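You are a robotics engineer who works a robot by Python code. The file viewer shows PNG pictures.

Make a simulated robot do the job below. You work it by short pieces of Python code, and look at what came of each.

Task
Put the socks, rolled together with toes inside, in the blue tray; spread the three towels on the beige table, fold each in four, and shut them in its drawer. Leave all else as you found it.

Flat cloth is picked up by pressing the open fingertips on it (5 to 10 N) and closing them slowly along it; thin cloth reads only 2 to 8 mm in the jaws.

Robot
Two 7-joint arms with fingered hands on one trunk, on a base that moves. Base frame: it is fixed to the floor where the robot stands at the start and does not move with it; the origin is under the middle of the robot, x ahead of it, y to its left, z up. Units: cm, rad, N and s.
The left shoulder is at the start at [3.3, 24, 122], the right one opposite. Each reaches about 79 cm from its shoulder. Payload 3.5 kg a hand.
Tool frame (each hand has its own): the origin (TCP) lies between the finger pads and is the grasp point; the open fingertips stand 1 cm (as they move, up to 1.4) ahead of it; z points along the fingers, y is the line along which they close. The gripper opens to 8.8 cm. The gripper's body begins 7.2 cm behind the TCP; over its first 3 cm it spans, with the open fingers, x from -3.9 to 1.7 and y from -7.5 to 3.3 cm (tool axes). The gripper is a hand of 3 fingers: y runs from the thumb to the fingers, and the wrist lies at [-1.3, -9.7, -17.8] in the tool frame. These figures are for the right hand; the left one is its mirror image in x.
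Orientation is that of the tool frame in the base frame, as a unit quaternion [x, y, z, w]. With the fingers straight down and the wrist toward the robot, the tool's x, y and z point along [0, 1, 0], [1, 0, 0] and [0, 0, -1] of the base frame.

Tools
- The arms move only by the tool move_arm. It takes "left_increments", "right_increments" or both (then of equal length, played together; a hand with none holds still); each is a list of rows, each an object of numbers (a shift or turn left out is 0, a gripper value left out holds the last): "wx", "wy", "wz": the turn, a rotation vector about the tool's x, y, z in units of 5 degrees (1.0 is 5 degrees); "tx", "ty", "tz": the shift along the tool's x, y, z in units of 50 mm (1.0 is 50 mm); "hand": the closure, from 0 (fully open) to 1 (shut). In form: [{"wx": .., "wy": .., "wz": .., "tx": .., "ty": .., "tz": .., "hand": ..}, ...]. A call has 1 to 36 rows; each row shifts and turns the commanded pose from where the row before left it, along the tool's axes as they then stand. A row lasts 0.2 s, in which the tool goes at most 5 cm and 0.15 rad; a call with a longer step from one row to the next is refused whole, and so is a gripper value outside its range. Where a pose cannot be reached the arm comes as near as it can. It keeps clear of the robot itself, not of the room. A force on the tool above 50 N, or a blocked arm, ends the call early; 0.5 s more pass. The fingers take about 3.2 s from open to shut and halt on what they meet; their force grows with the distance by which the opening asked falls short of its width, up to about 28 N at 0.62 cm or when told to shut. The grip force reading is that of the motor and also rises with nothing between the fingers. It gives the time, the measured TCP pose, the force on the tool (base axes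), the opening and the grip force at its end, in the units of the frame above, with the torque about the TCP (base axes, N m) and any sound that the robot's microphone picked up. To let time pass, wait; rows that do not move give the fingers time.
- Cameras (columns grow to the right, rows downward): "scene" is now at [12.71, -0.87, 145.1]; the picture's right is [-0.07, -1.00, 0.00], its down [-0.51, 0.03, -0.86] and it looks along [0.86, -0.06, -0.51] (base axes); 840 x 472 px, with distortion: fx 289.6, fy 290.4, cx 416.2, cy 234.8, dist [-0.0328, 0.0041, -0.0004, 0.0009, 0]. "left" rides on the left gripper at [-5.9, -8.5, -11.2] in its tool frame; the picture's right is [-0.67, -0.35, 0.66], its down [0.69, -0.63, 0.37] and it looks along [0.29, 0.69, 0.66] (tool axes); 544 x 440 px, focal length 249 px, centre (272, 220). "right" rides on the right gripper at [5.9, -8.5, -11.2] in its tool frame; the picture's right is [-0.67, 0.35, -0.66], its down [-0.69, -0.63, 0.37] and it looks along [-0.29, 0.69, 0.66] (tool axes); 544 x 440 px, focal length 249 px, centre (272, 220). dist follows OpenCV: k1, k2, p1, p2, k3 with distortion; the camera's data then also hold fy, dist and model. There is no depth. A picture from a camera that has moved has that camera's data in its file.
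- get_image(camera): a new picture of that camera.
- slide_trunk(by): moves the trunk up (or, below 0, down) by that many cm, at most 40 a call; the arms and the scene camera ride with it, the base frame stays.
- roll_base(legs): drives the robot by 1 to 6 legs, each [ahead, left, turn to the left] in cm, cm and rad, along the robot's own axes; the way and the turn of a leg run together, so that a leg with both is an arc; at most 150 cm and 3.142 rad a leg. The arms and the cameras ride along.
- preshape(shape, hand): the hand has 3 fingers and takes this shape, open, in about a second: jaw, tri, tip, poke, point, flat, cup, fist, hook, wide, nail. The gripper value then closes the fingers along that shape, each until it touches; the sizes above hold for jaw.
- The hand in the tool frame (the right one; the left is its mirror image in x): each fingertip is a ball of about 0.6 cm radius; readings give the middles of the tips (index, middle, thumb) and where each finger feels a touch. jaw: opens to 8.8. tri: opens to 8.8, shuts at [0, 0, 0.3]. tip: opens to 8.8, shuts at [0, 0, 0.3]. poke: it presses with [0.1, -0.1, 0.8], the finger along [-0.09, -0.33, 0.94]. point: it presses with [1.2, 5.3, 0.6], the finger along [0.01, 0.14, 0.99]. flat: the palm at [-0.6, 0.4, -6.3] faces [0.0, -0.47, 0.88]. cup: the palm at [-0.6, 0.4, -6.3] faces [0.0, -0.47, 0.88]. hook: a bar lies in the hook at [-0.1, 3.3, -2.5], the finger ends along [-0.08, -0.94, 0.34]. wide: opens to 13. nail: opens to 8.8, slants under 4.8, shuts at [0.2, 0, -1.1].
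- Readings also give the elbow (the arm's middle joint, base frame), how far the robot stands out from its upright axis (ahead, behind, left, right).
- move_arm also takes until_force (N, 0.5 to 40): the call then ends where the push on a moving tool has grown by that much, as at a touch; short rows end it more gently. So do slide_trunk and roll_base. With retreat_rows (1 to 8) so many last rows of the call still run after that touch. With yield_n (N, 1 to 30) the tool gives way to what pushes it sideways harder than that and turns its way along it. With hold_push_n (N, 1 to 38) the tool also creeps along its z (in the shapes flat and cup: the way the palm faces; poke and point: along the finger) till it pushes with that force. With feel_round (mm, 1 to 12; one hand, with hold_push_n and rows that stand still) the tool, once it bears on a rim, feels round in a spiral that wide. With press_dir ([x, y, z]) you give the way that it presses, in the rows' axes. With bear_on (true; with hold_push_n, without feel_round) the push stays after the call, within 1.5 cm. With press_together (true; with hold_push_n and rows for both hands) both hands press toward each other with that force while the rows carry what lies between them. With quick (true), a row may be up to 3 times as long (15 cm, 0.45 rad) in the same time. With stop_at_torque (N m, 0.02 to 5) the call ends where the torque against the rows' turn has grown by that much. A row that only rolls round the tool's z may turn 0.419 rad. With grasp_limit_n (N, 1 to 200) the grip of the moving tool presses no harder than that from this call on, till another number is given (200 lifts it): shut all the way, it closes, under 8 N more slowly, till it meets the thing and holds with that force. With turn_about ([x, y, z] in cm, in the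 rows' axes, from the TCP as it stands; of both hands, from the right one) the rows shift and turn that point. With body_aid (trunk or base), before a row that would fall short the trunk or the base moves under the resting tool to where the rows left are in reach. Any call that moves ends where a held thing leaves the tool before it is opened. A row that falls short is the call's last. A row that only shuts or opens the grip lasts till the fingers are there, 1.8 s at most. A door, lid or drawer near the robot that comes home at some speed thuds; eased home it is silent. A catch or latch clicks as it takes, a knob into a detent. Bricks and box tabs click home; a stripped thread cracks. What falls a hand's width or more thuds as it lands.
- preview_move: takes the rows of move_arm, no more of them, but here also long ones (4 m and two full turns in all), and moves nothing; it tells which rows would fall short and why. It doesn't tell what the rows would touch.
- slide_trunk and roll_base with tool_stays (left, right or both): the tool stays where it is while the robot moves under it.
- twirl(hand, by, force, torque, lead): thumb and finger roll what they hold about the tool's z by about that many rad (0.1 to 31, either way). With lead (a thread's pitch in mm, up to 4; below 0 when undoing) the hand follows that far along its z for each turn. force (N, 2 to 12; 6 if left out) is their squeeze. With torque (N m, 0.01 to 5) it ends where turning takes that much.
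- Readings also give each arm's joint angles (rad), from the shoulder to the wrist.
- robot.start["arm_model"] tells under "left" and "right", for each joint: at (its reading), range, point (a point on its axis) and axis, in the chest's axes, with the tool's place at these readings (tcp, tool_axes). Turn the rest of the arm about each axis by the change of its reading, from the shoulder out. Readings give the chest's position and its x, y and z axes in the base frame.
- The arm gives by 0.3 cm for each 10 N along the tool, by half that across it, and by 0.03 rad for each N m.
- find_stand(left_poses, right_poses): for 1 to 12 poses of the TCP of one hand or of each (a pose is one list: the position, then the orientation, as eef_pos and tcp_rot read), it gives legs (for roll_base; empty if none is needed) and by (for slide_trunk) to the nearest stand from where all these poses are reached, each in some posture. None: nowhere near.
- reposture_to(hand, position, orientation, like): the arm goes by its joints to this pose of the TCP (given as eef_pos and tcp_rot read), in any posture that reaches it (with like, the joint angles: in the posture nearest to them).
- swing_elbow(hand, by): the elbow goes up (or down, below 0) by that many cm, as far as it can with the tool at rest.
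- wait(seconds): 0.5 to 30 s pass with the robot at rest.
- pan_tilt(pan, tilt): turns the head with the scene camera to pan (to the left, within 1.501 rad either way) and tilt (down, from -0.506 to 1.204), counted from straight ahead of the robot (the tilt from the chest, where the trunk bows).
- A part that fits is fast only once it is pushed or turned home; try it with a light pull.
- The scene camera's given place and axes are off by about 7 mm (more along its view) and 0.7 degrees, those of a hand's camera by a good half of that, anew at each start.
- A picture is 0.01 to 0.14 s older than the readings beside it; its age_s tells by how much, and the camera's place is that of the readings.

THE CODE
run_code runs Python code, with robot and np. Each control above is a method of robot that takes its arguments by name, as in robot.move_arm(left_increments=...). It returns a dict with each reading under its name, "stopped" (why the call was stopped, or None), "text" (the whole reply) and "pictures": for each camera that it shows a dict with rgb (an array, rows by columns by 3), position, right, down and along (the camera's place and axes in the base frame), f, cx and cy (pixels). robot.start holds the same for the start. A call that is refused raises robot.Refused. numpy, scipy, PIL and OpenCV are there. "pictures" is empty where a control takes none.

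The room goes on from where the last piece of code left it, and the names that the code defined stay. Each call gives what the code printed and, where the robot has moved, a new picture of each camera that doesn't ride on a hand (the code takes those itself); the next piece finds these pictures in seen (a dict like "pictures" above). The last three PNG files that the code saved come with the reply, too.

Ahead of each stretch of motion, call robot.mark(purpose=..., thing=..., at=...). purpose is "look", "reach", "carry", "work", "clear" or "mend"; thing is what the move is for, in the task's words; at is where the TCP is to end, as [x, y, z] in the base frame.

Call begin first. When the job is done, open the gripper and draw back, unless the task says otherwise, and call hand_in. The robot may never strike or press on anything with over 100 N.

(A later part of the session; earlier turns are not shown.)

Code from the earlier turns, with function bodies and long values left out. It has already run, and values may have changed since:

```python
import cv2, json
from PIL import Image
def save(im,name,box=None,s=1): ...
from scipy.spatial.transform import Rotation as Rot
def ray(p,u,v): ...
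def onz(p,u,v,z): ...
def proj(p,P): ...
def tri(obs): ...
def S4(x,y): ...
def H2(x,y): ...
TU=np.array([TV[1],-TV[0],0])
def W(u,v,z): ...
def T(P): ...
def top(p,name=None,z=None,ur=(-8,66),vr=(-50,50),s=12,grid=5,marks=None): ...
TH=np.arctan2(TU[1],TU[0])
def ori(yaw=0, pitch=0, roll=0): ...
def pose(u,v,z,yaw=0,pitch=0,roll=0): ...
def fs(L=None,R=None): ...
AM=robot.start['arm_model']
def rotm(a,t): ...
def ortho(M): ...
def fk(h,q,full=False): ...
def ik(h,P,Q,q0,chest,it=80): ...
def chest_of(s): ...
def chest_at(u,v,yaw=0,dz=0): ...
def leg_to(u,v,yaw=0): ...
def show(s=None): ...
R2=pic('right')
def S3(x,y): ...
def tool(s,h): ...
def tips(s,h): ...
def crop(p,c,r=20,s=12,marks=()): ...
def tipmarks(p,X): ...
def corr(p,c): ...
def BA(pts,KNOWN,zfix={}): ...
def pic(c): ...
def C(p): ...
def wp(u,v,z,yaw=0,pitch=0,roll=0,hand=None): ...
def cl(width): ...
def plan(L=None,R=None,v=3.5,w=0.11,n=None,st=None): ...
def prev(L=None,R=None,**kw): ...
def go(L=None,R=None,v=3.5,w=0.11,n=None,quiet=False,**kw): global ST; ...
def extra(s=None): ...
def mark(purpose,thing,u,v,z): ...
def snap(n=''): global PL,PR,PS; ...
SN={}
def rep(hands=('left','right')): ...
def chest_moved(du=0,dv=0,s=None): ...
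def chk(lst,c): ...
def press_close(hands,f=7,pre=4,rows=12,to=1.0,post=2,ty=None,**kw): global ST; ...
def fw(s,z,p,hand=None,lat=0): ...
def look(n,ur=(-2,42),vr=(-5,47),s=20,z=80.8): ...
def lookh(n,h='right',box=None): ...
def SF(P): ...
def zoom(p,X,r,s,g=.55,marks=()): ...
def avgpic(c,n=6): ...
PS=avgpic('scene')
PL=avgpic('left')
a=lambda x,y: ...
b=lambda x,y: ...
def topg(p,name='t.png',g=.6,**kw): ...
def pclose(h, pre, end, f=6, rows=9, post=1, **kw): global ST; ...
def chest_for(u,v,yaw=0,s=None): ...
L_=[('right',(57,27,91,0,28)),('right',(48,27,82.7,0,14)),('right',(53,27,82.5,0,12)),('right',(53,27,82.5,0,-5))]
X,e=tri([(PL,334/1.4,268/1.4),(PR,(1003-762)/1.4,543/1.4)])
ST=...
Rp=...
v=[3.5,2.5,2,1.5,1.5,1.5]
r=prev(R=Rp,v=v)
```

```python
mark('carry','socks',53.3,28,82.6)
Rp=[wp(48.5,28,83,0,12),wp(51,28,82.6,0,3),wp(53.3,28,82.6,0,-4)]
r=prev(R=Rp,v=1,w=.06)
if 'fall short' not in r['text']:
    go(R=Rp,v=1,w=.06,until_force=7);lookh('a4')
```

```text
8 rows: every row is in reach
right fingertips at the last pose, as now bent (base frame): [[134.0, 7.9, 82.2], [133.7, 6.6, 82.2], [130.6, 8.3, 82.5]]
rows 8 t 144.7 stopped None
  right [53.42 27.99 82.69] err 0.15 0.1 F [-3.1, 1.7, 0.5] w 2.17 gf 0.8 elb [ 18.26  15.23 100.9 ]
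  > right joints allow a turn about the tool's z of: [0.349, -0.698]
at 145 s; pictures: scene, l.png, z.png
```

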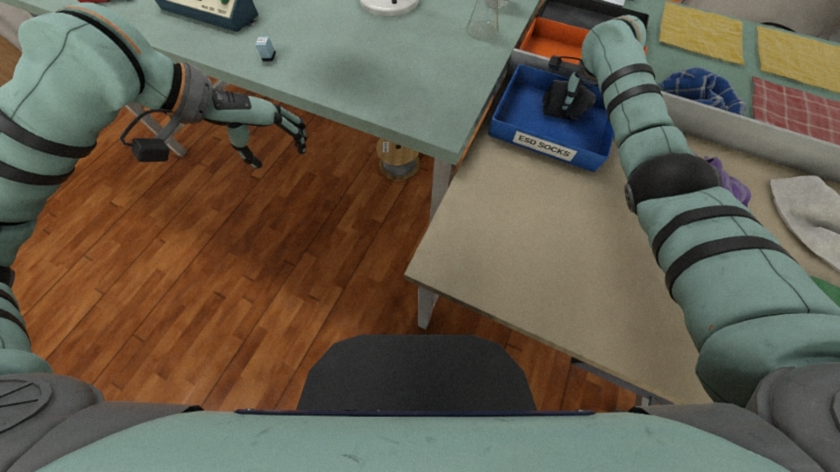

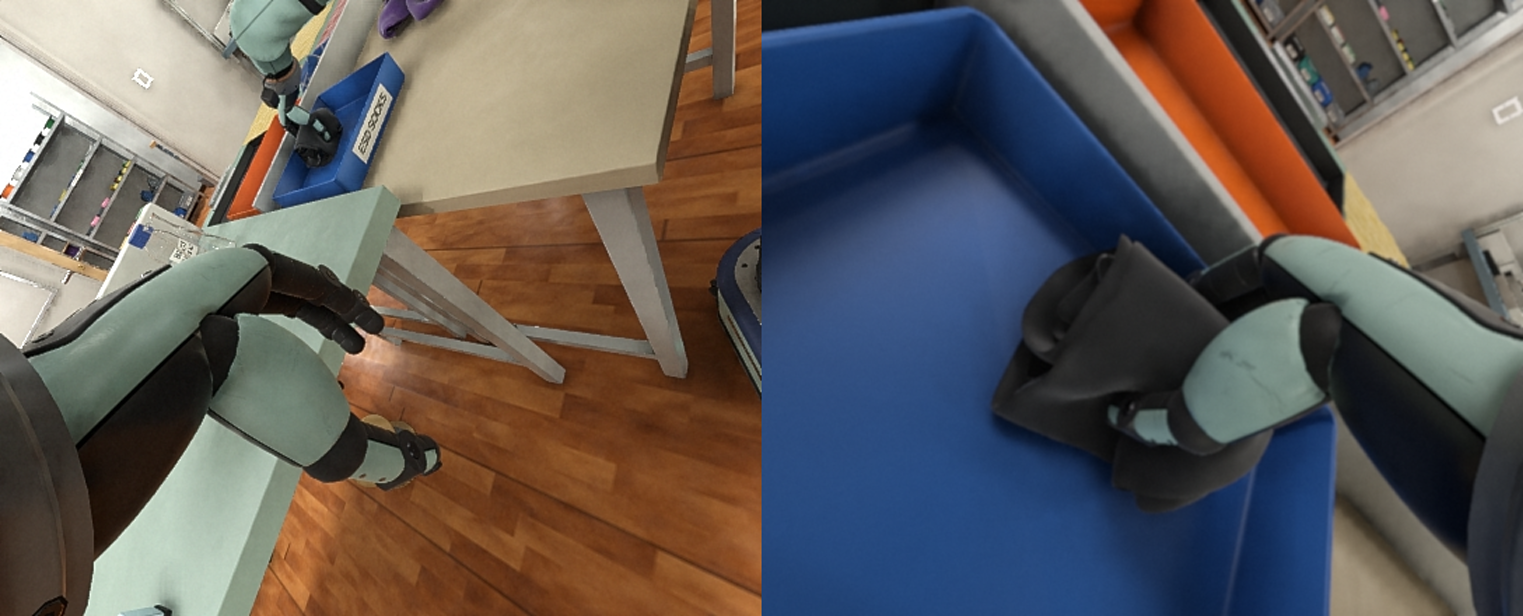

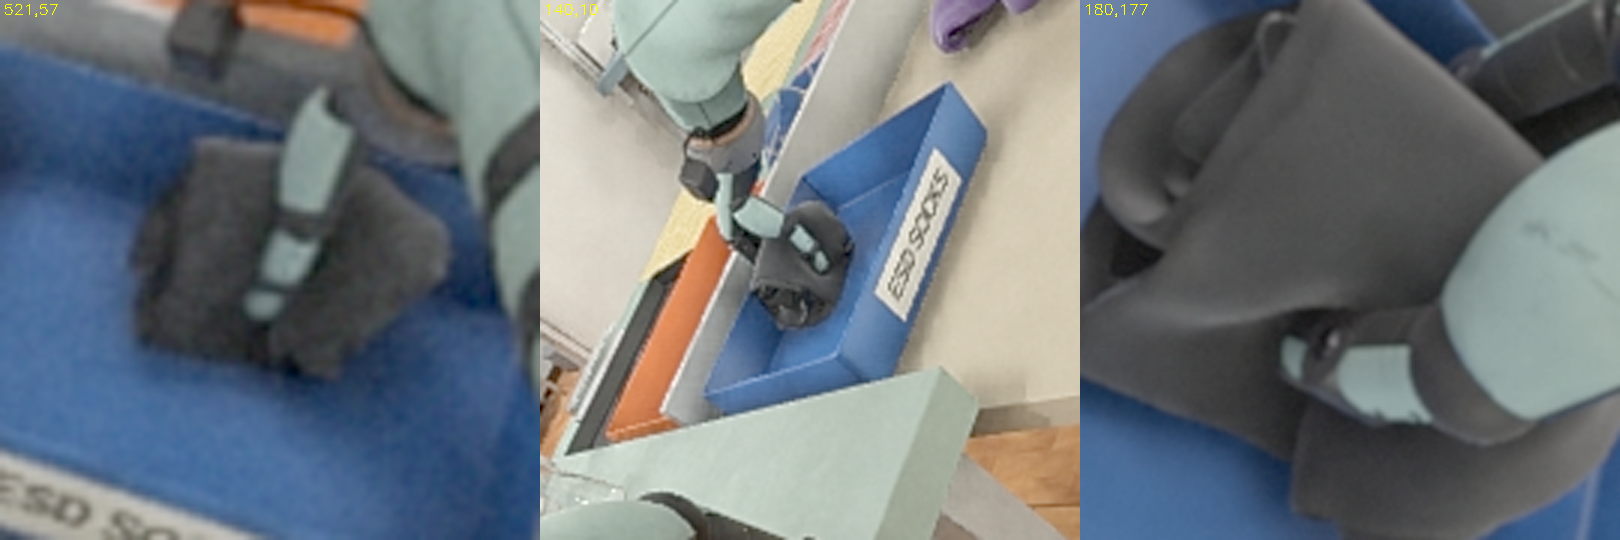

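```python
mark('clear','socks',44,24,96)
Rp=[wp(52.2,28,82.8,0,5,hand=cl(7.4)),wp(52.3,28,86,0,8),wp(51,27.5,91,0,12),wp(44,24,96,0,12)]
n=[11,3,2,3]
r=prev(R=Rp,n=n)
if 'fall short' not in r['text']:
    go(R=Rp,n=n,grasp_limit_n=200);snap('a5');save(np.hstack([PL['rgb'],PR['rgb']]),'l.png',s=1.4)
    X=W(52,28,83);Image.fromarray(np.hstack([zoom(avgpic('scene',4),X,45,6),zoom(PL,X,45,6),zoom(PR,X,90,3)])).save('z.png')
```

```text
19 rows: every row is in reach
right fingertips at the last pose, as now bent (base frame): [[123.9, 6.5, 96.0], [123.6, 5.1, 96.0], [120.5, 6.9, 95.3]]
rows 19 t 149.7 stopped None
  right [43.89 23.96 95.95] err 0.13 0.2 F [-2.4, 0.5, 1.3] w 7.6 gf 0.1 elb [13.75  7.79 93.4 ]
  > right joints allow a turn about the tool's z of: [1.92, -2.618]
at 150 s; pictures: scene, l.png, z.png
```

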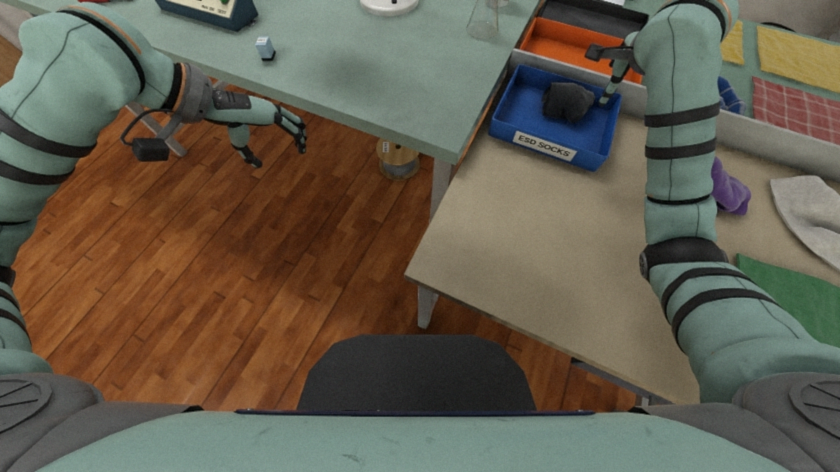

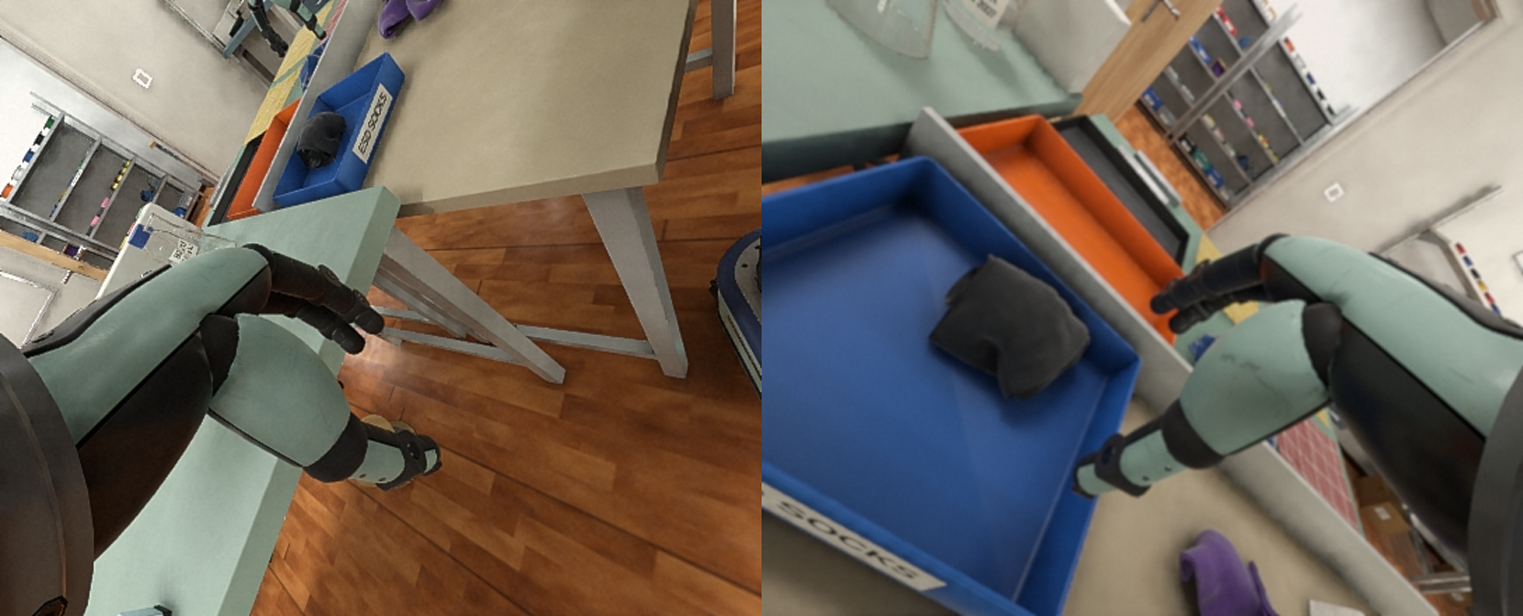

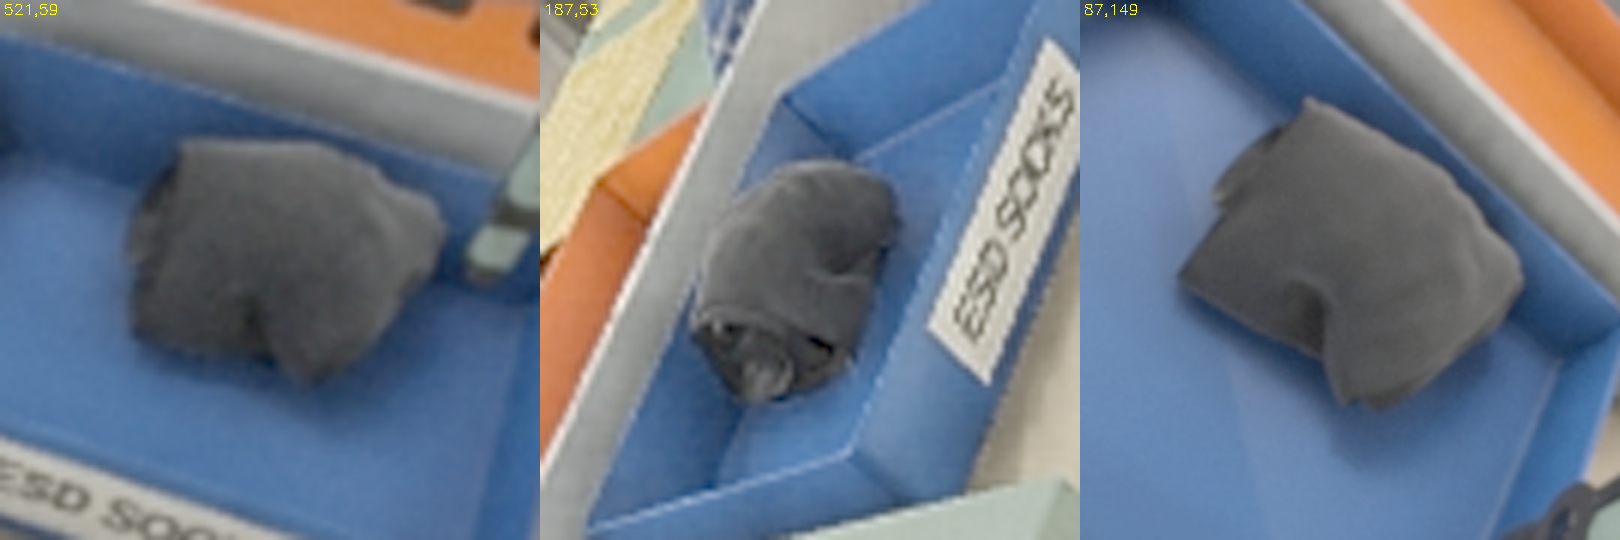

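```python
mark('reach','purple towel',33,-31,96)
ST=robot.roll_base(legs=[leg_to(-28.5,3,0)]);show();extra()
PS=avgpic('scene');PL=avgpic('left');PR=avgpic('right');SN['b0']=(PS,PL,PR,ST)
save(np.hstack([PL['rgb'],PR['rgb']]),'l.png',s=1.4)
X=W(44,-4,83);Image.fromarray(np.hstack([zoom(PS,X,50,6,.7),zoom(PL,X,60,5,.7)])).save('z.png')
```

```text
t 152.0 stopped None
left T [15.85 23.85 96.51] F [-1.5, 0.8, -1.1] w 5.28 gf 0.0 q [0.731, 1.171, -0.278, 2.129, 2.016, -1.574, 0.297] elb [ -6.67  52.2  103.9 ]
right T [ 33.27 -32.23  95.95] F [-2.4, 1.4, 1.2] w 7.6 gf 0.1 q [0.791, 0.56, 0.045, 1.765, 0.785, -2.018, 1.222] elb [ -0.87 -33.88  93.4 ]
base [-28.17   3.09] 0.3 out [66.0, 26.0, 57.0, 44.0] chest [-25.85   2.86 112.46] [0.9514, -0.2566, -0.1701]
at 152 s; pictures: scene, l.png, z.png
```

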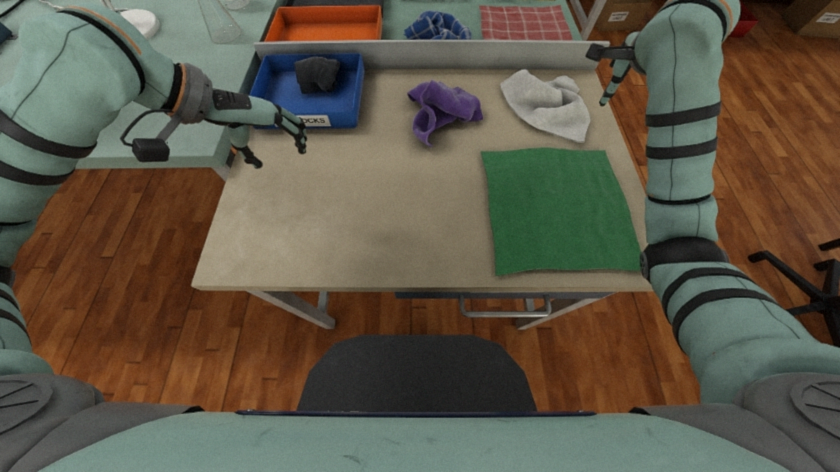

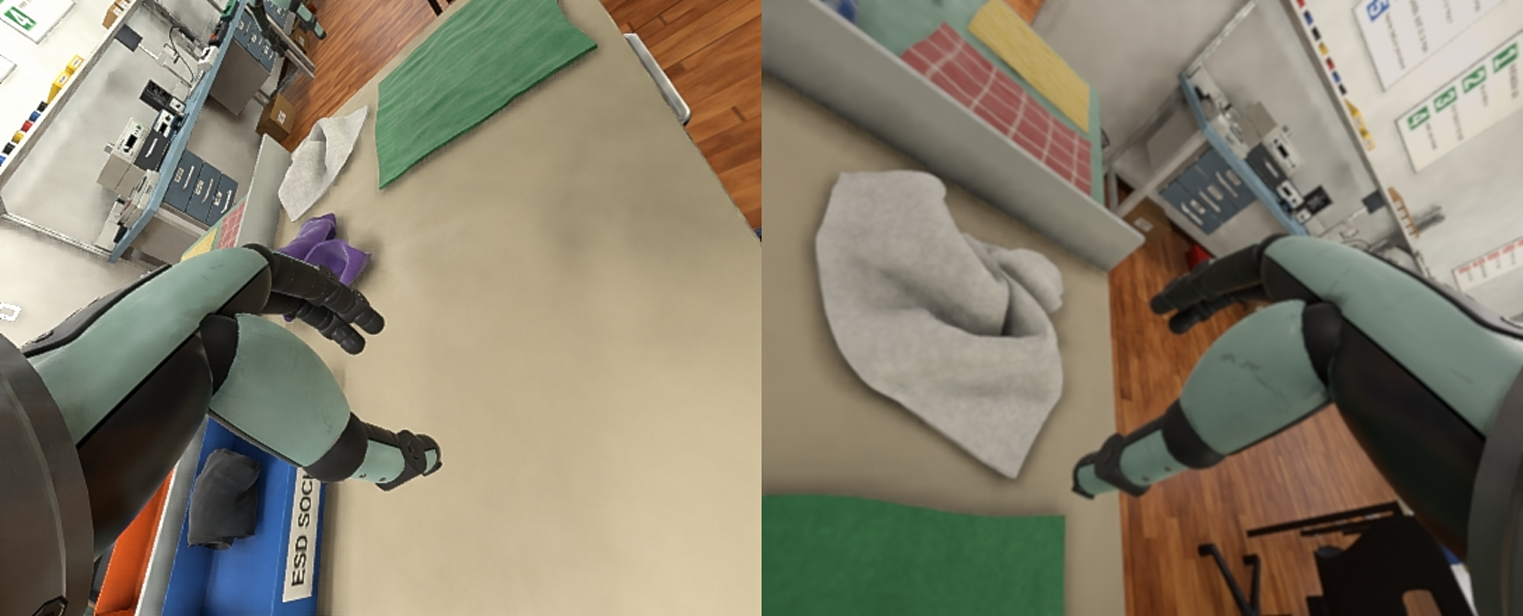

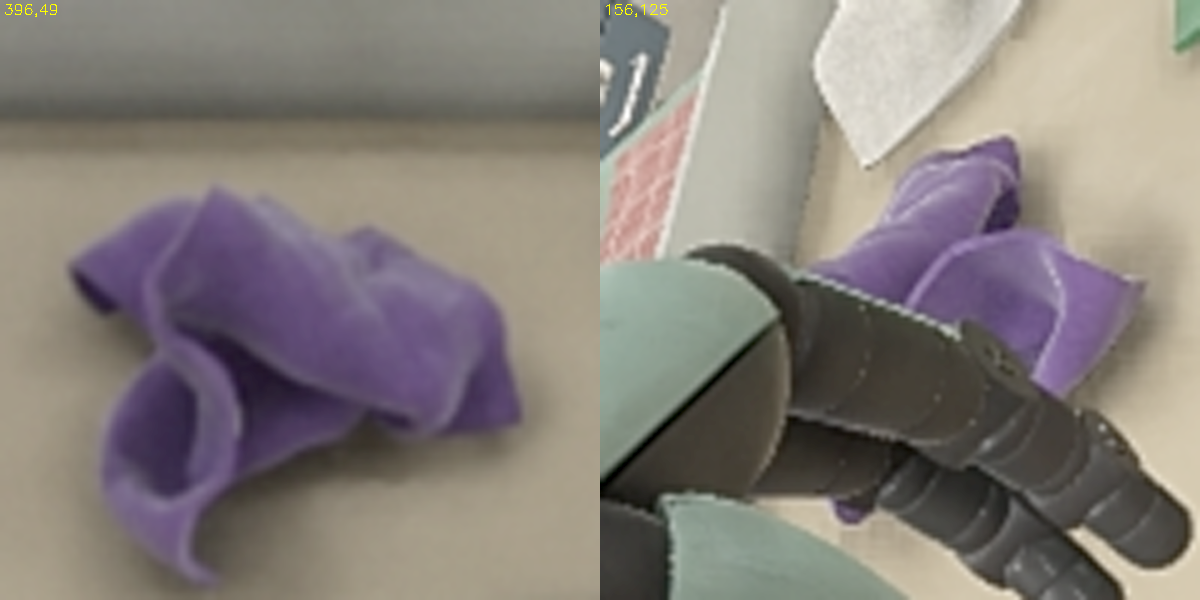

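```python
X=W(43,-4,83)
c=[]
for k,(a_,b_,c_,s_) in SN.items():
    for nm,p in(('L',b_),('R',c_)):
        d=(X-p['position'])@p['along'];px=proj(p,X)[0]
        if d>5 and 20<px[0]<524 and 20<px[1]<420:
            x0,y0=px.astype(int);r=int(12*249/d);sub=p['rgb'][max(0,y0-r):y0+r,max(0,x0-r):x0+r].astype(int)
            m=((sub[...,2]>sub[...,1]+20)&(sub[...,0]>sub[...,1]+8)).sum()
            c.append((m,k,nm,round(d,1),T(p['position']).round(0)))
c.sort(key=lambda x:-x[0]);print(c[:24])
def vz(p,X,half=13,size=500,g=.7):
    # upright virtual view centred on X
    o=p['position'];f=X-o;d=np.linalg.norm(f);f=f/d;r=np.cross(f,[0,0,1.]);r/=np.linalg.norm(r);dn=np.cross(f,r)
    F=size/2*d/half;ys,xs=np.mgrid[0:size,0:size]
    D=f+((xs-size/2+.5)/F)[...,None]*r+((ys-size/2+.5)/F)[...,None]*dn
    px=proj(p,o+D.reshape(-1,3)*d);px[(D.reshape(-1,3)@p['along'])<.05]=-10;px=px.reshape(size,size,2).astype(np.float32)
    im=cv2.remap(p['rgb'],px[...,0],px[...,1],cv2.INTER_CUBIC);im=(255*(im/255.)**g).astype(np.uint8)
    return dict(rgb=im,position=o,right=r,down=dn,along=f,f=F,cx=size/2-.5,cy=size/2-.5)
VV=[vz(p,X) for p in (C(R2),SN['b'][1],SN['w'][1],SN['o'][2],SN['a2'][2],PS)]
def sheet(VV,name,cols=3):
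    ims=[v['rgb'] for v in VV]
    while len(ims)%cols: ims.append(ims[0]*0)
    Image.fromarray(np.vstack([np.hstack(ims[i:i+cols]) for i in range(0,len(ims),cols)])).save(name)
sheet(VV,'z.png')
```

```text
[(np.int64(5733), 'o', 'R', np.float64(35.3), array([ 2., 14., 94.])), (np.int64(4257), 'l', 'R', np.float64(39.3), array([-2., 12., 94.])), (np.int64(4241), 'b', 'L', np.float64(42.3), array([26., 41., 92.])), (np.int64(2727), 'c', 'R', np.float64(37.5), array([  8.,   6., 104.])), (np.int64(2331), 'q', 'R', np.float64(39.7), array([-4., 11., 88.])), (np.int64(2297), 'a', 'R', np.float64(35.2), array([ 7.,  5., 99.])), (np.int64(2192), 'a', 'L', np.float64(48.1), array([24., 42., 99.])), (np.int64(1686), 'd', 'L', np.float64(45.8), array([15., 41., 93.])), (np.int64(1610), 'e', 'L', np.float64(49.4), array([14., 45., 95.])), (np.int64(1425), 'w', 'L', np.float64(69.8), array([ -1.,  55., 108.])), (np.int64(1382), 't', 'L', np.float64(69.8), array([ -1.,  55., 108.])), (np.int64(1381), 'b0', 'L', np.float64(53.2), array([  6.,  29., 108.])), (np.int64(1344), 'c', 'L', np.float64(47.7), array([ 24.,  36., 105.])), (np.int64(870), 'v', 'L', np.float64(69.8), array([ -1.,  55., 108.])), (np.int64(777), 'p', 'R', np.float64(38.5), array([-3., 11., 91.])), (np.int64(719), 'a1', 'L', np.float64(69.9), array([ -1.,  55., 108.])), (np.int64(564), 'z', 'L', np.float64(69.8), array([ -1.,  55., 108.])), (np.int64(496), 'b', 'R', np.float64(29.7), array([ 8.,  6., 92.])), (np.int64(482), 'x', 'L', np.float64(69.9), array([ -1.,  55., 108.])), (np.int64(402), 'f', 'R', np.float64(42.5), array([-5.,  9., 98.])), (np.int64(393), 'i', 'R', np.float64(43.0), array([-6.,  9., 96.])), (np.int64(233), 'u', 'L', np.float64(69.9), array([ -1.,  55., 108.])), (np.int64(201), 'y', 'L', np.float64(69.8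), array([ -1.,  55., 108.])), (np.int64(71), 'r', 'L', np.float64(55.3), array([ 14.,  46., 102.]))]
at 152 s; pictures: z.png
```

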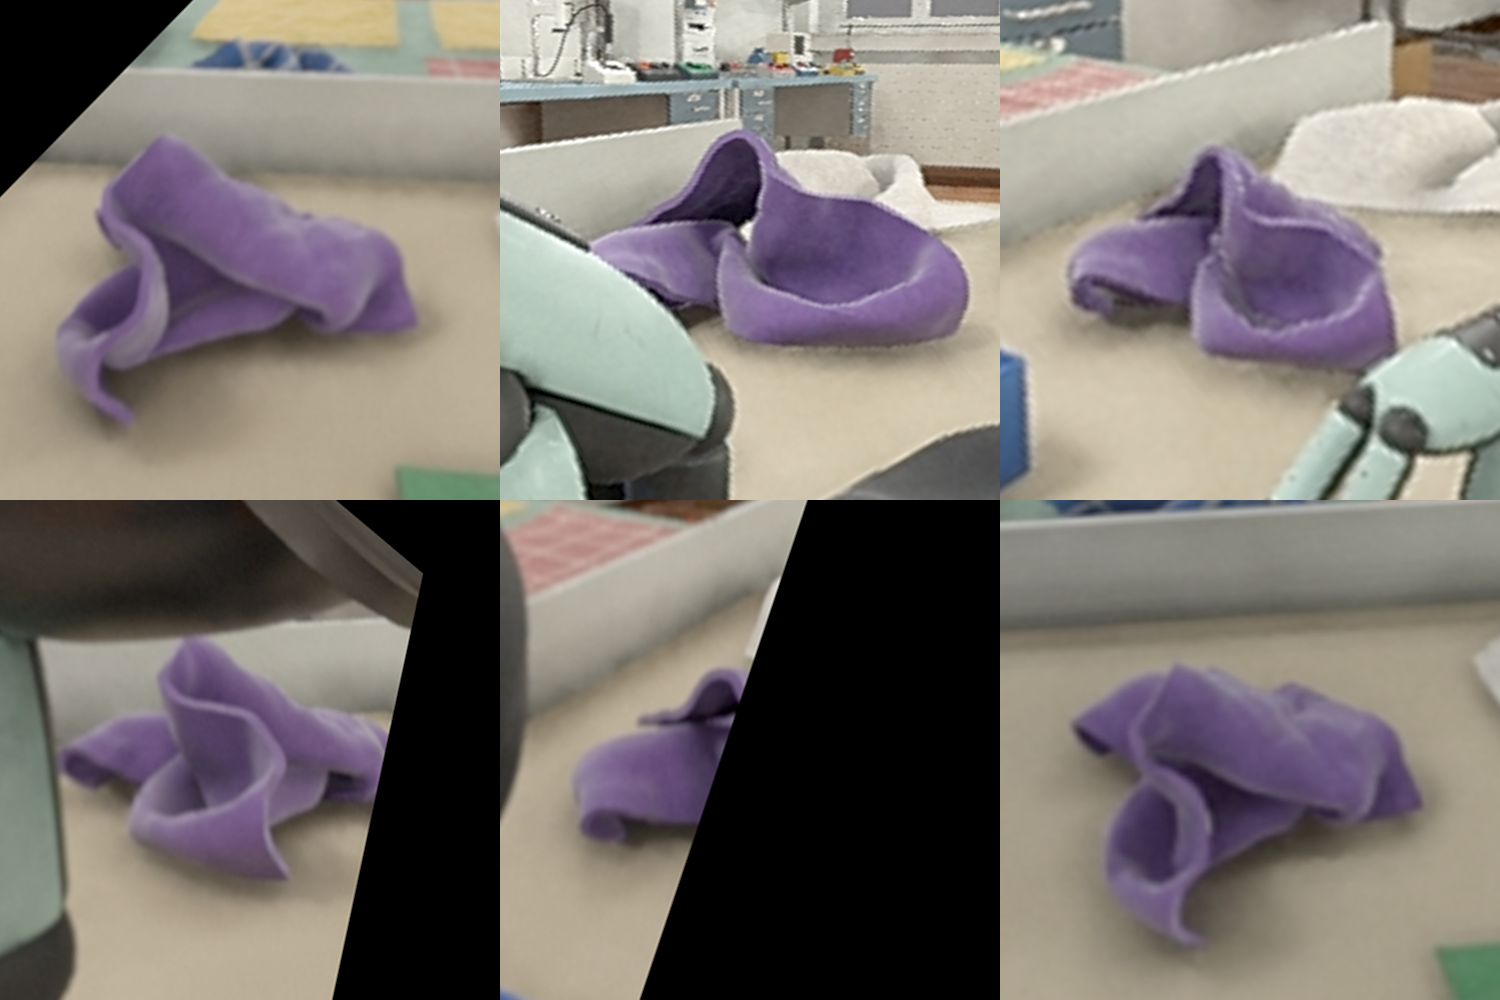

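```python
V1,V2,V3,V4,V5,V6=VV
for n_,o in dict(A=[(V1,130,422),(V4,287,378),(V6,203,445)],top=[(V1,103,340),(V4,265,295),(V6,186,392)],left=[(V4,130,328),(V2,235,335),(V3,200,348)],peak=[(V1,165,134),(V2,240,130),(V3,215,146),(V4,190,137),(V6,176,163)],
   Cc=[(V1,416,326),(V6,422,306)],farL=[(V4,62,262),(V6,72,224),(V5,75,285)],dip=[(V4,200,315),(V2,320,306),(V3,275,333),(V6,160,385)]).items():
    X,e=tri(o);print(n_,T(X),e)
VV2=[vz(p,W(36,0,83),7) for p in (C(R2),SN['b'][1],SN['l'][2],SN['o'][2],PL,PS)]
sheet(VV2,'z.png')
```

```text
A [31.57 -0.44 80.85] [array([2.1, 0.7]), array([-1.2, -2.2]), array([-1.1,  1.7])]
top [31.81  0.38 84.44] [array([3.9, 7.1]), array([-0. , -5.2]), array([-4.4, -1.6])]
left [40.84  3.13 80.44] [array([ 0.9, -0.7]), array([2.6, 2.1]), array([-2.8, -1.3])]
peak [42.13 -0.26 89.41] [array([4.4, 2.2]), array([-1.7,  0.3]), array([3. , 1.3]), array([-4.5, -5.7]), array([-1.2,  2.3])]
Cc [ 39.55 -12.52  81.23] [array([ 0.5, -0.3]), array([-0.5,  0.3])]
farL [46.98  4.87 82.95] [array([  0.5, -11.6]), array([ 4.5, -9. ]), array([ 4., 23.])]
dip [37.09  1.26 81.38] [array([-4.1, 11.9]), array([10.3,  8.4]), array([8.6, 1.1]), array([ -2.7, -25.9])]
at 152 s; pictures: z.png
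```

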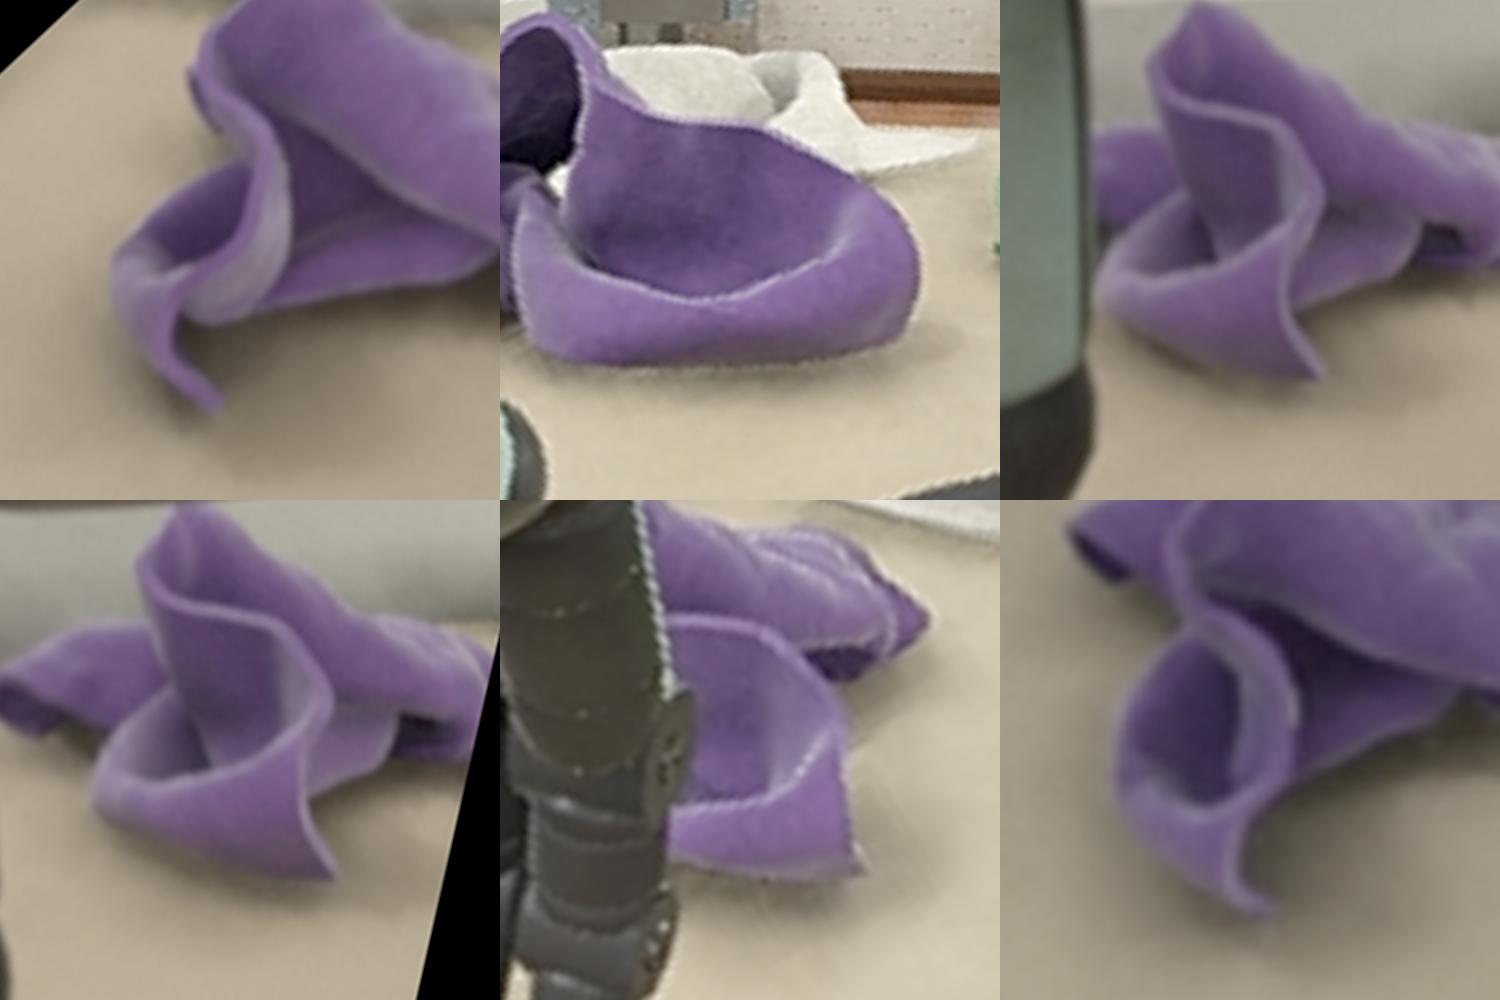

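```python
print(ori(-78,0,50), ori(-78,0,-50))
def back(w_,d): return (w_[0]-w_[1][:,2]*d,w_[1],w_[2])
def worst_elbow(h,w_):
    cp_,cR_=chest_of(ST);S=cp_+cR_@np.array(AM[h]['point'][1]);Wr=w_[0]+w_[1]@np.array([-1.3 if h=='right' else 1.3,-9.7,-17.8])
    d=np.linalg.norm(Wr-S);r=np.sqrt(max(0,30**2-(d/2)**2));n=(Wr-S)/d;dn=np.array([0,0,-1.])+n*n[2];dn/=np.linalg.norm(dn)
    return 'wrist',T(Wr),'d',round(d,1),'low elbow',T((S+Wr)/2+r*dn)
G=wp(33.0,0.5,82.2,-78,0,50,hand=cl(3.2))
if G[1][:,2]@TU<0: G=wp(33.0,0.5,82.2,-78,0,-50,hand=cl(3.2))
print(worst_elbow('right',back(G,8)),worst_elbow('right',G))
Rp=[wp(28,-15,93,-50,8,25*np.sign(1)),back(G,8)]
r=prev(R=Rp+[G])
```

```text
[[ 0.64 -0.05  0.76]
 [-0.04 -1.   -0.04]
 [ 0.77  0.   -0.64]] [[ 0.64 -0.05 -0.76]
 [-0.04 -1.    0.04]
 [-0.77  0.   -0.64]]
('wrist', array([10.83,  5.71, 97.79]), 'd', np.float64(44.3), 'low elbow', array([-10.37, -11.72,  85.68])) ('wrist', array([16.83,  6.98, 92.65]), 'd', np.float64(51.3), 'low elbow', array([ -7.13, -10.43,  87.85]))
15 rows: every row is in reach
right fingertips at the last pose, as now bent (base frame): [[105.9, -17.6, 82.3], [105.0, -17.6, 81.2], [106.0, -8.9, 82.0]]
at 152 s; pictures: scene
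```

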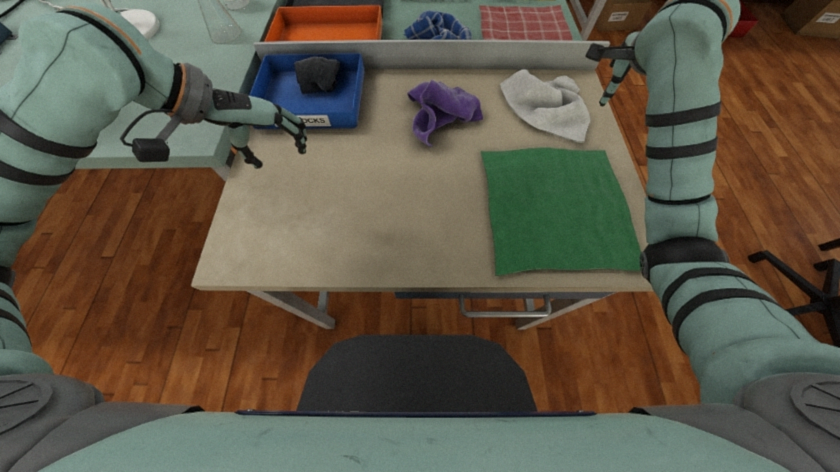

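```python
mark('reach','purple towel',33,0.5,82.2)
Rp=[wp(28,-15,93,-50,8,25),back(G,7)]
go(R=Rp,v=3.5,w=.12)
snap('b1');save(np.hstack([PL['rgb'],PR['rgb']]),'l.png',s=1.4)
def overlay(v,pts_,col=(255,0,0),r=.6):
    for X in pts_:
        c=proj(v,X)[0];d=(X-v['position'])@v['along'];cv2.circle(v['rgb'],(int(c[0]),int(c[1])),max(2,int(r*v['f']/d)),col,1,cv2.LINE_AA)
    return v
def tipsat(w_,h,width=None):
    t=np.array(ST[h+'_fingertips']);return t@w_[1].T+w_[0]
VV=[overlay(vz(p,W(34,0,83),7),tipsat(G,'right')) for p in (PR,PL,PS,SN['o'][2],C(R2),SN['b0'][0])];sheet(VV,'z.png')
```

```text
rows 13 t 155.7 stopped None
  right [27.85 -0.53 86.7 ] err 0.12 0.3 F [-0.7, 0.3, 4.3] w 3.04 gf 0.0 elb [ -5.18 -15.26  87.  ]
  > right joints allow a turn about the tool's z of: [0.175, -5.236]
at 156 s; pictures: scene, l.png, z.png
```

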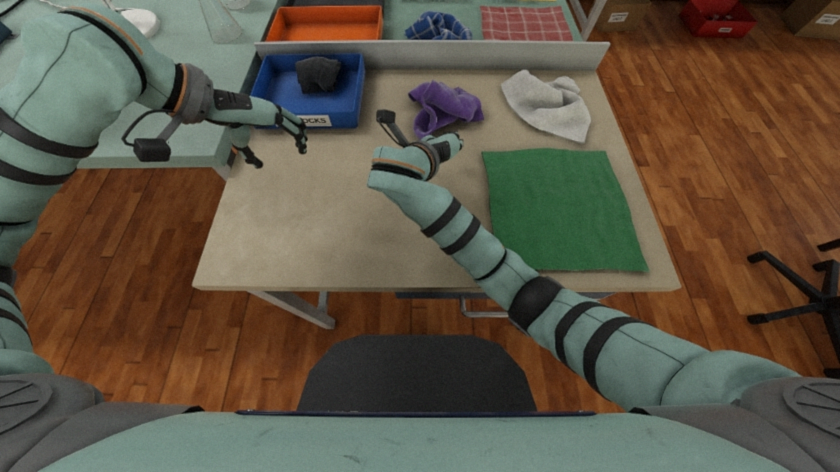

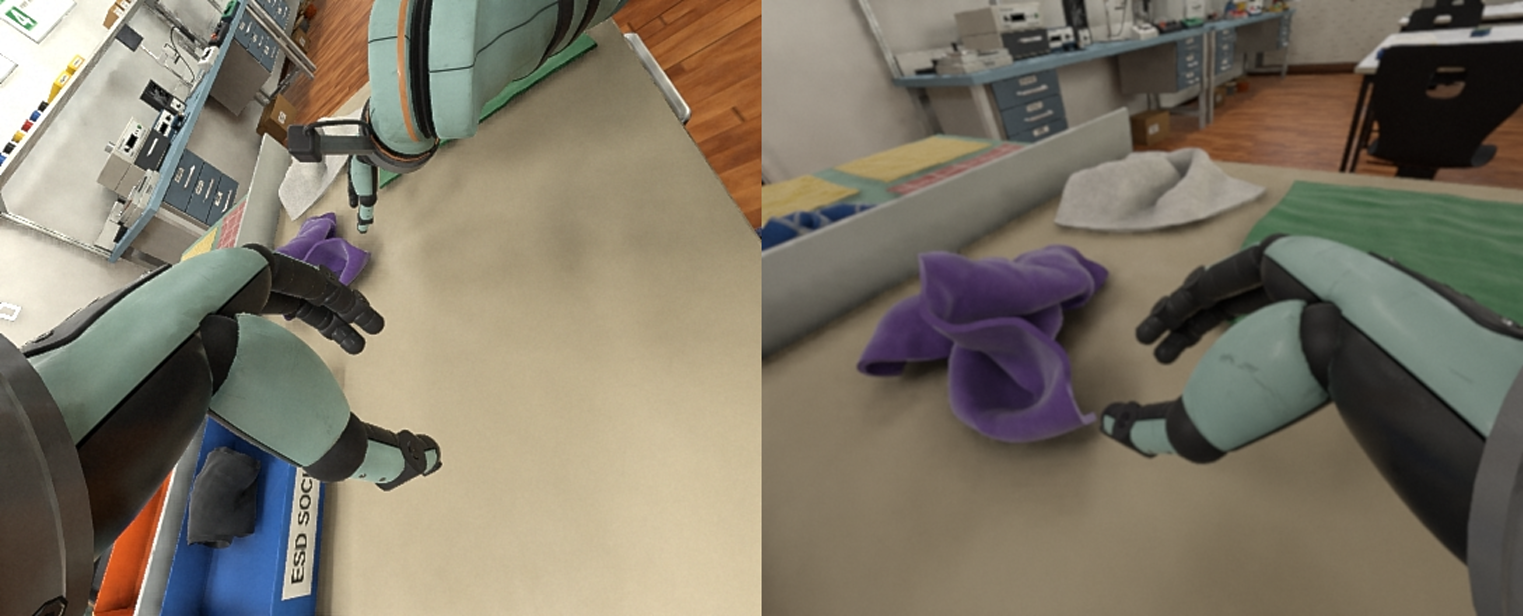

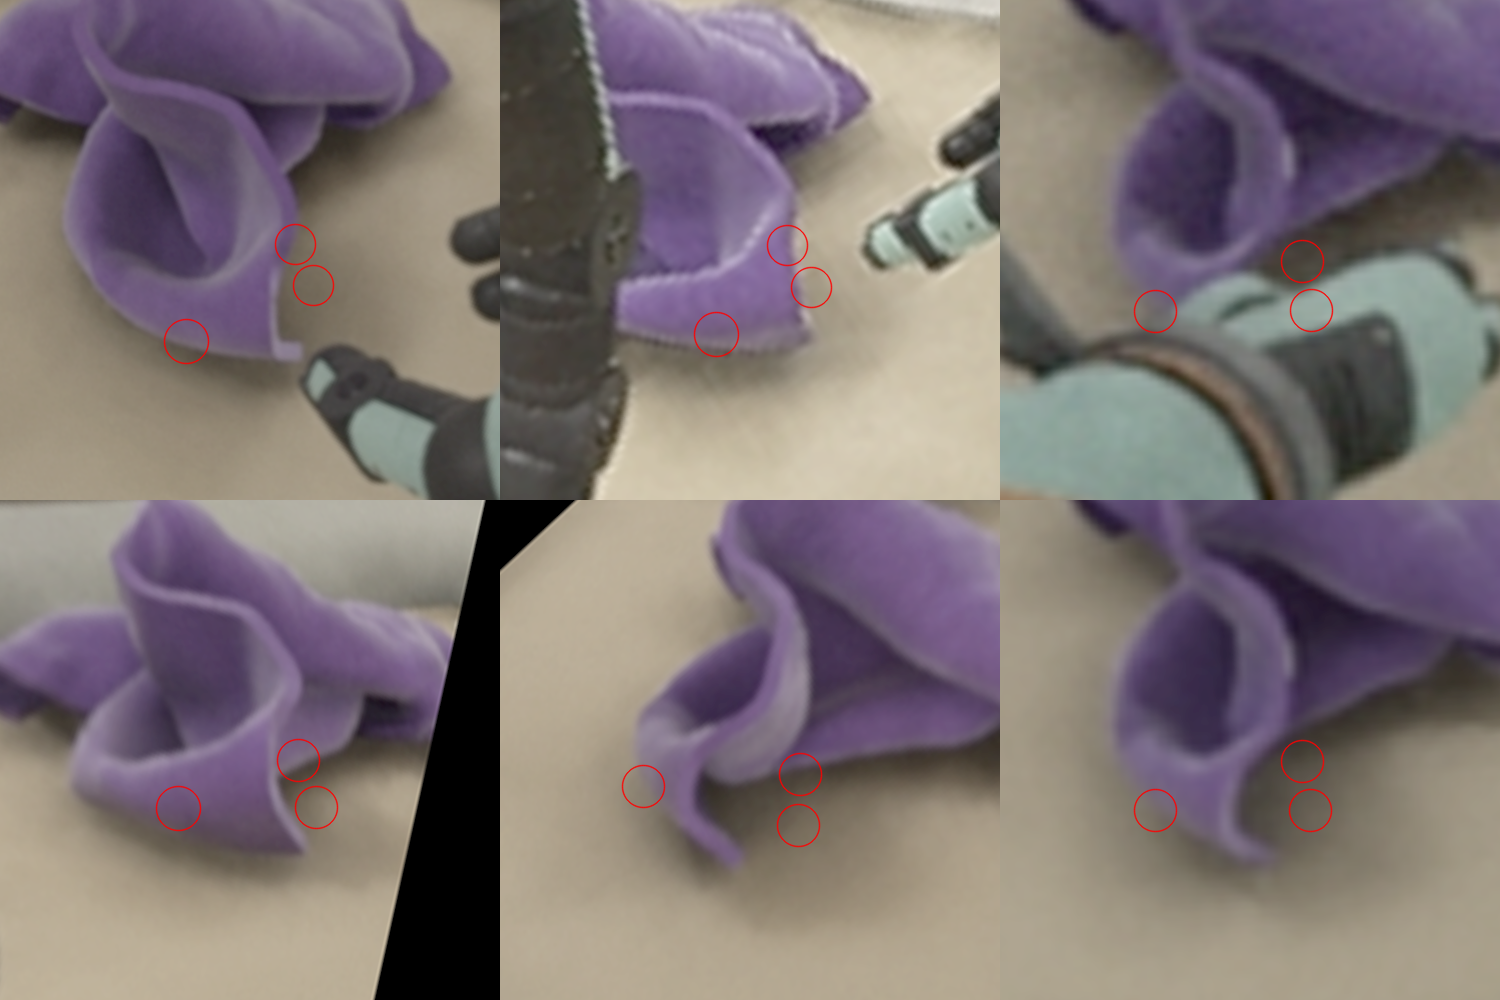

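```python
G=wp(33.2,0.8,82.2,-75,0,50)
go(R=[back(G,2),G],n=[3,2.5],quiet=True)
go(R=[(None,None,1.0),(None,None,None)],n=[7,1]);rep(['right'])
snap('b2');save(np.hstack([PL['rgb'],PR['rgb']]),'l.png',s=1.4)
```

```text
rows 8 t 159.8 stopped None
  right [33.24  0.78 82.17] err 0.04 0.2 F [-1.6, 0.7, 3.5] w 0.53 gf 28.4 elb [ -1.86 -15.29  89.3 ]
  > right joints allow a turn about the tool's z of: [0.175, -3.84]
t 159.8 stopped None
  right [33.24  0.78 82.17] F [-1.6, 0.7, 3.5] w 0.53 gf 28.4 tips [[0.57, 0.77, 0.35], [-0.76, 0.35, 0.17], [0.16, -0.51, 0.0]]
  > right joints allow a turn about the tool's z of: [0.175, -3.84]
at 160 s; pictures: scene, l.png
```

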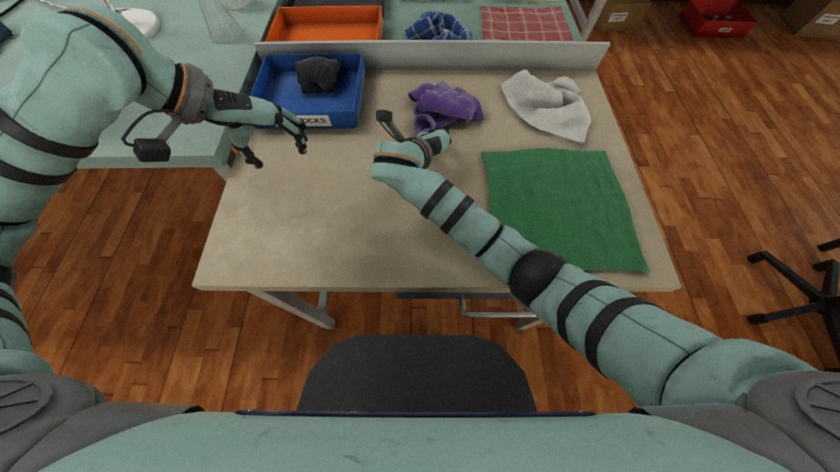

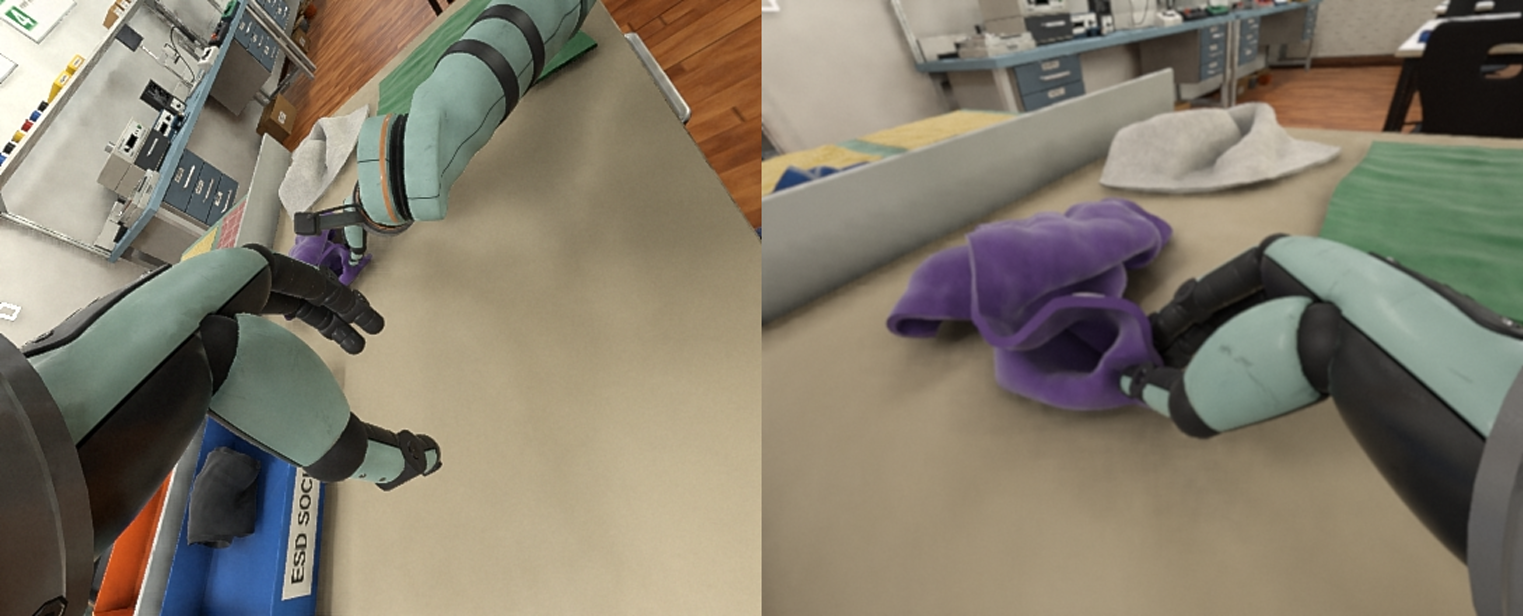

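```python
mark('work','purple towel',22,-2,116)
Rp=[wp(33,1,90,-62,3,36),wp(29,0,103,-30,10,12),wp(22,-2,116,0,15,-8)]
r=prev(R=Rp,v=2.5)
if 'fall short' not in r['text']:
    go(R=Rp,v=2.5)
    snap('b3');save(np.hstack([PL['rgb'],PR['rgb']]),'l.png',s=1.4)
    X=W(23,0,99);VV=[vz(p,X,22) for p in (PS,PL,PR)];sheet(VV,'z.png')
```

```text
16 rows: right hand would fall short: row 13, 14, 15, 16 (row 13: the arm would meet the robot's body; short by 0.4 cm and 0.017 rad; another posture of the arm reaches the last pose; with body_aid the robot looks for a place from which the rows are in reach)
right fingertips at the last pose, as now bent (base frame): [[94.9, -12.7, 115.8], [94.1, -13.9, 116.1], [93.5, -12.7, 115.8]]
at 160 s; pictures: scene
```

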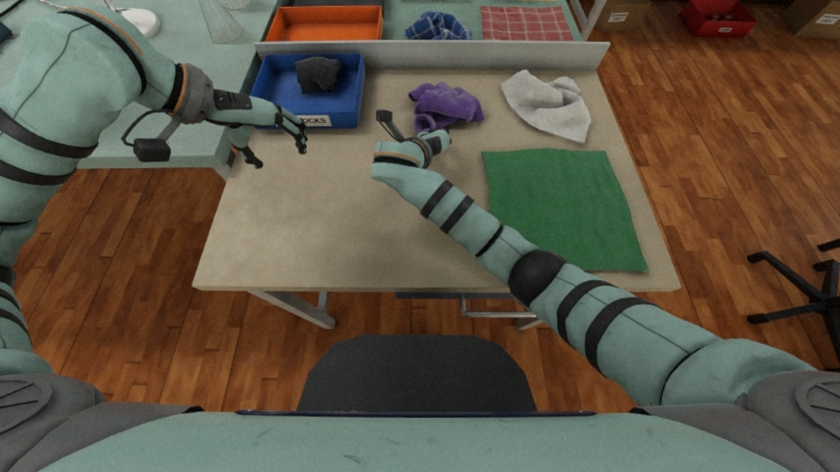

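```python
Rp=[wp(33,1,90,-62,3,36),wp(30,0,99,-35,14,16),wp(25,-2,107,0,25,-5)]
r=prev(R=Rp,v=2.5)
if 'fall short' not in r['text']:
    go(R=Rp,v=2.5)
    ST=robot.slide_trunk(by=9);show();extra()
    snap('b3');save(np.hstack([PL['rgb'],PR['rgb']]),'l.png',s=1.4)
    X=W(25,0,99);VV=[vz(p,X,22) for p in (PS,PL,PR)];sheet(VV,'z.png')
```

```text
15 rows: every row is in reach
right fingertips at the last pose, as now bent (base frame): [[97.9, -13.4, 107.0], [97.0, -14.6, 107.1], [96.5, -13.4, 106.8]]
rows 15 t 163.3 stopped None
  right [ 24.97  -2.04 106.97] err 0.06 0.4 F [-0.5, 1.1, -0.5] w 0.23 gf 27.7 elb [  4.75 -18.27  95.8 ]
  > right joints allow a turn about the tool's z of: [0.698, -2.967]
t 165.0 stopped None
left T [ 15.91  24.03 105.34] F [-2.6, 0.0, -2.0] w 5.28 gf 0.1 q [0.881, 1.286, -0.651, 2.012, 2.021, -1.288, 0.117] elb [ -8.38  52.77 119.  ]
right T [ 25.03  -2.07 115.85] F [-0.4, 1.4, 2.2] w 0.23 gf 27.7 q [1.052, 0.232, -0.489, 1.97, 0.855, -2.412, 1.599] elb [  2.96 -21.24 107.5 ]
base [-28.17   3.1 ] 0.3 out [56.0, 26.0, 57.0, 31.0] chest [-28.78   3.06 121.82] [0.963, -0.2597, -0.0727]
at 166 s; pictures: scene, l.png, z.png
```

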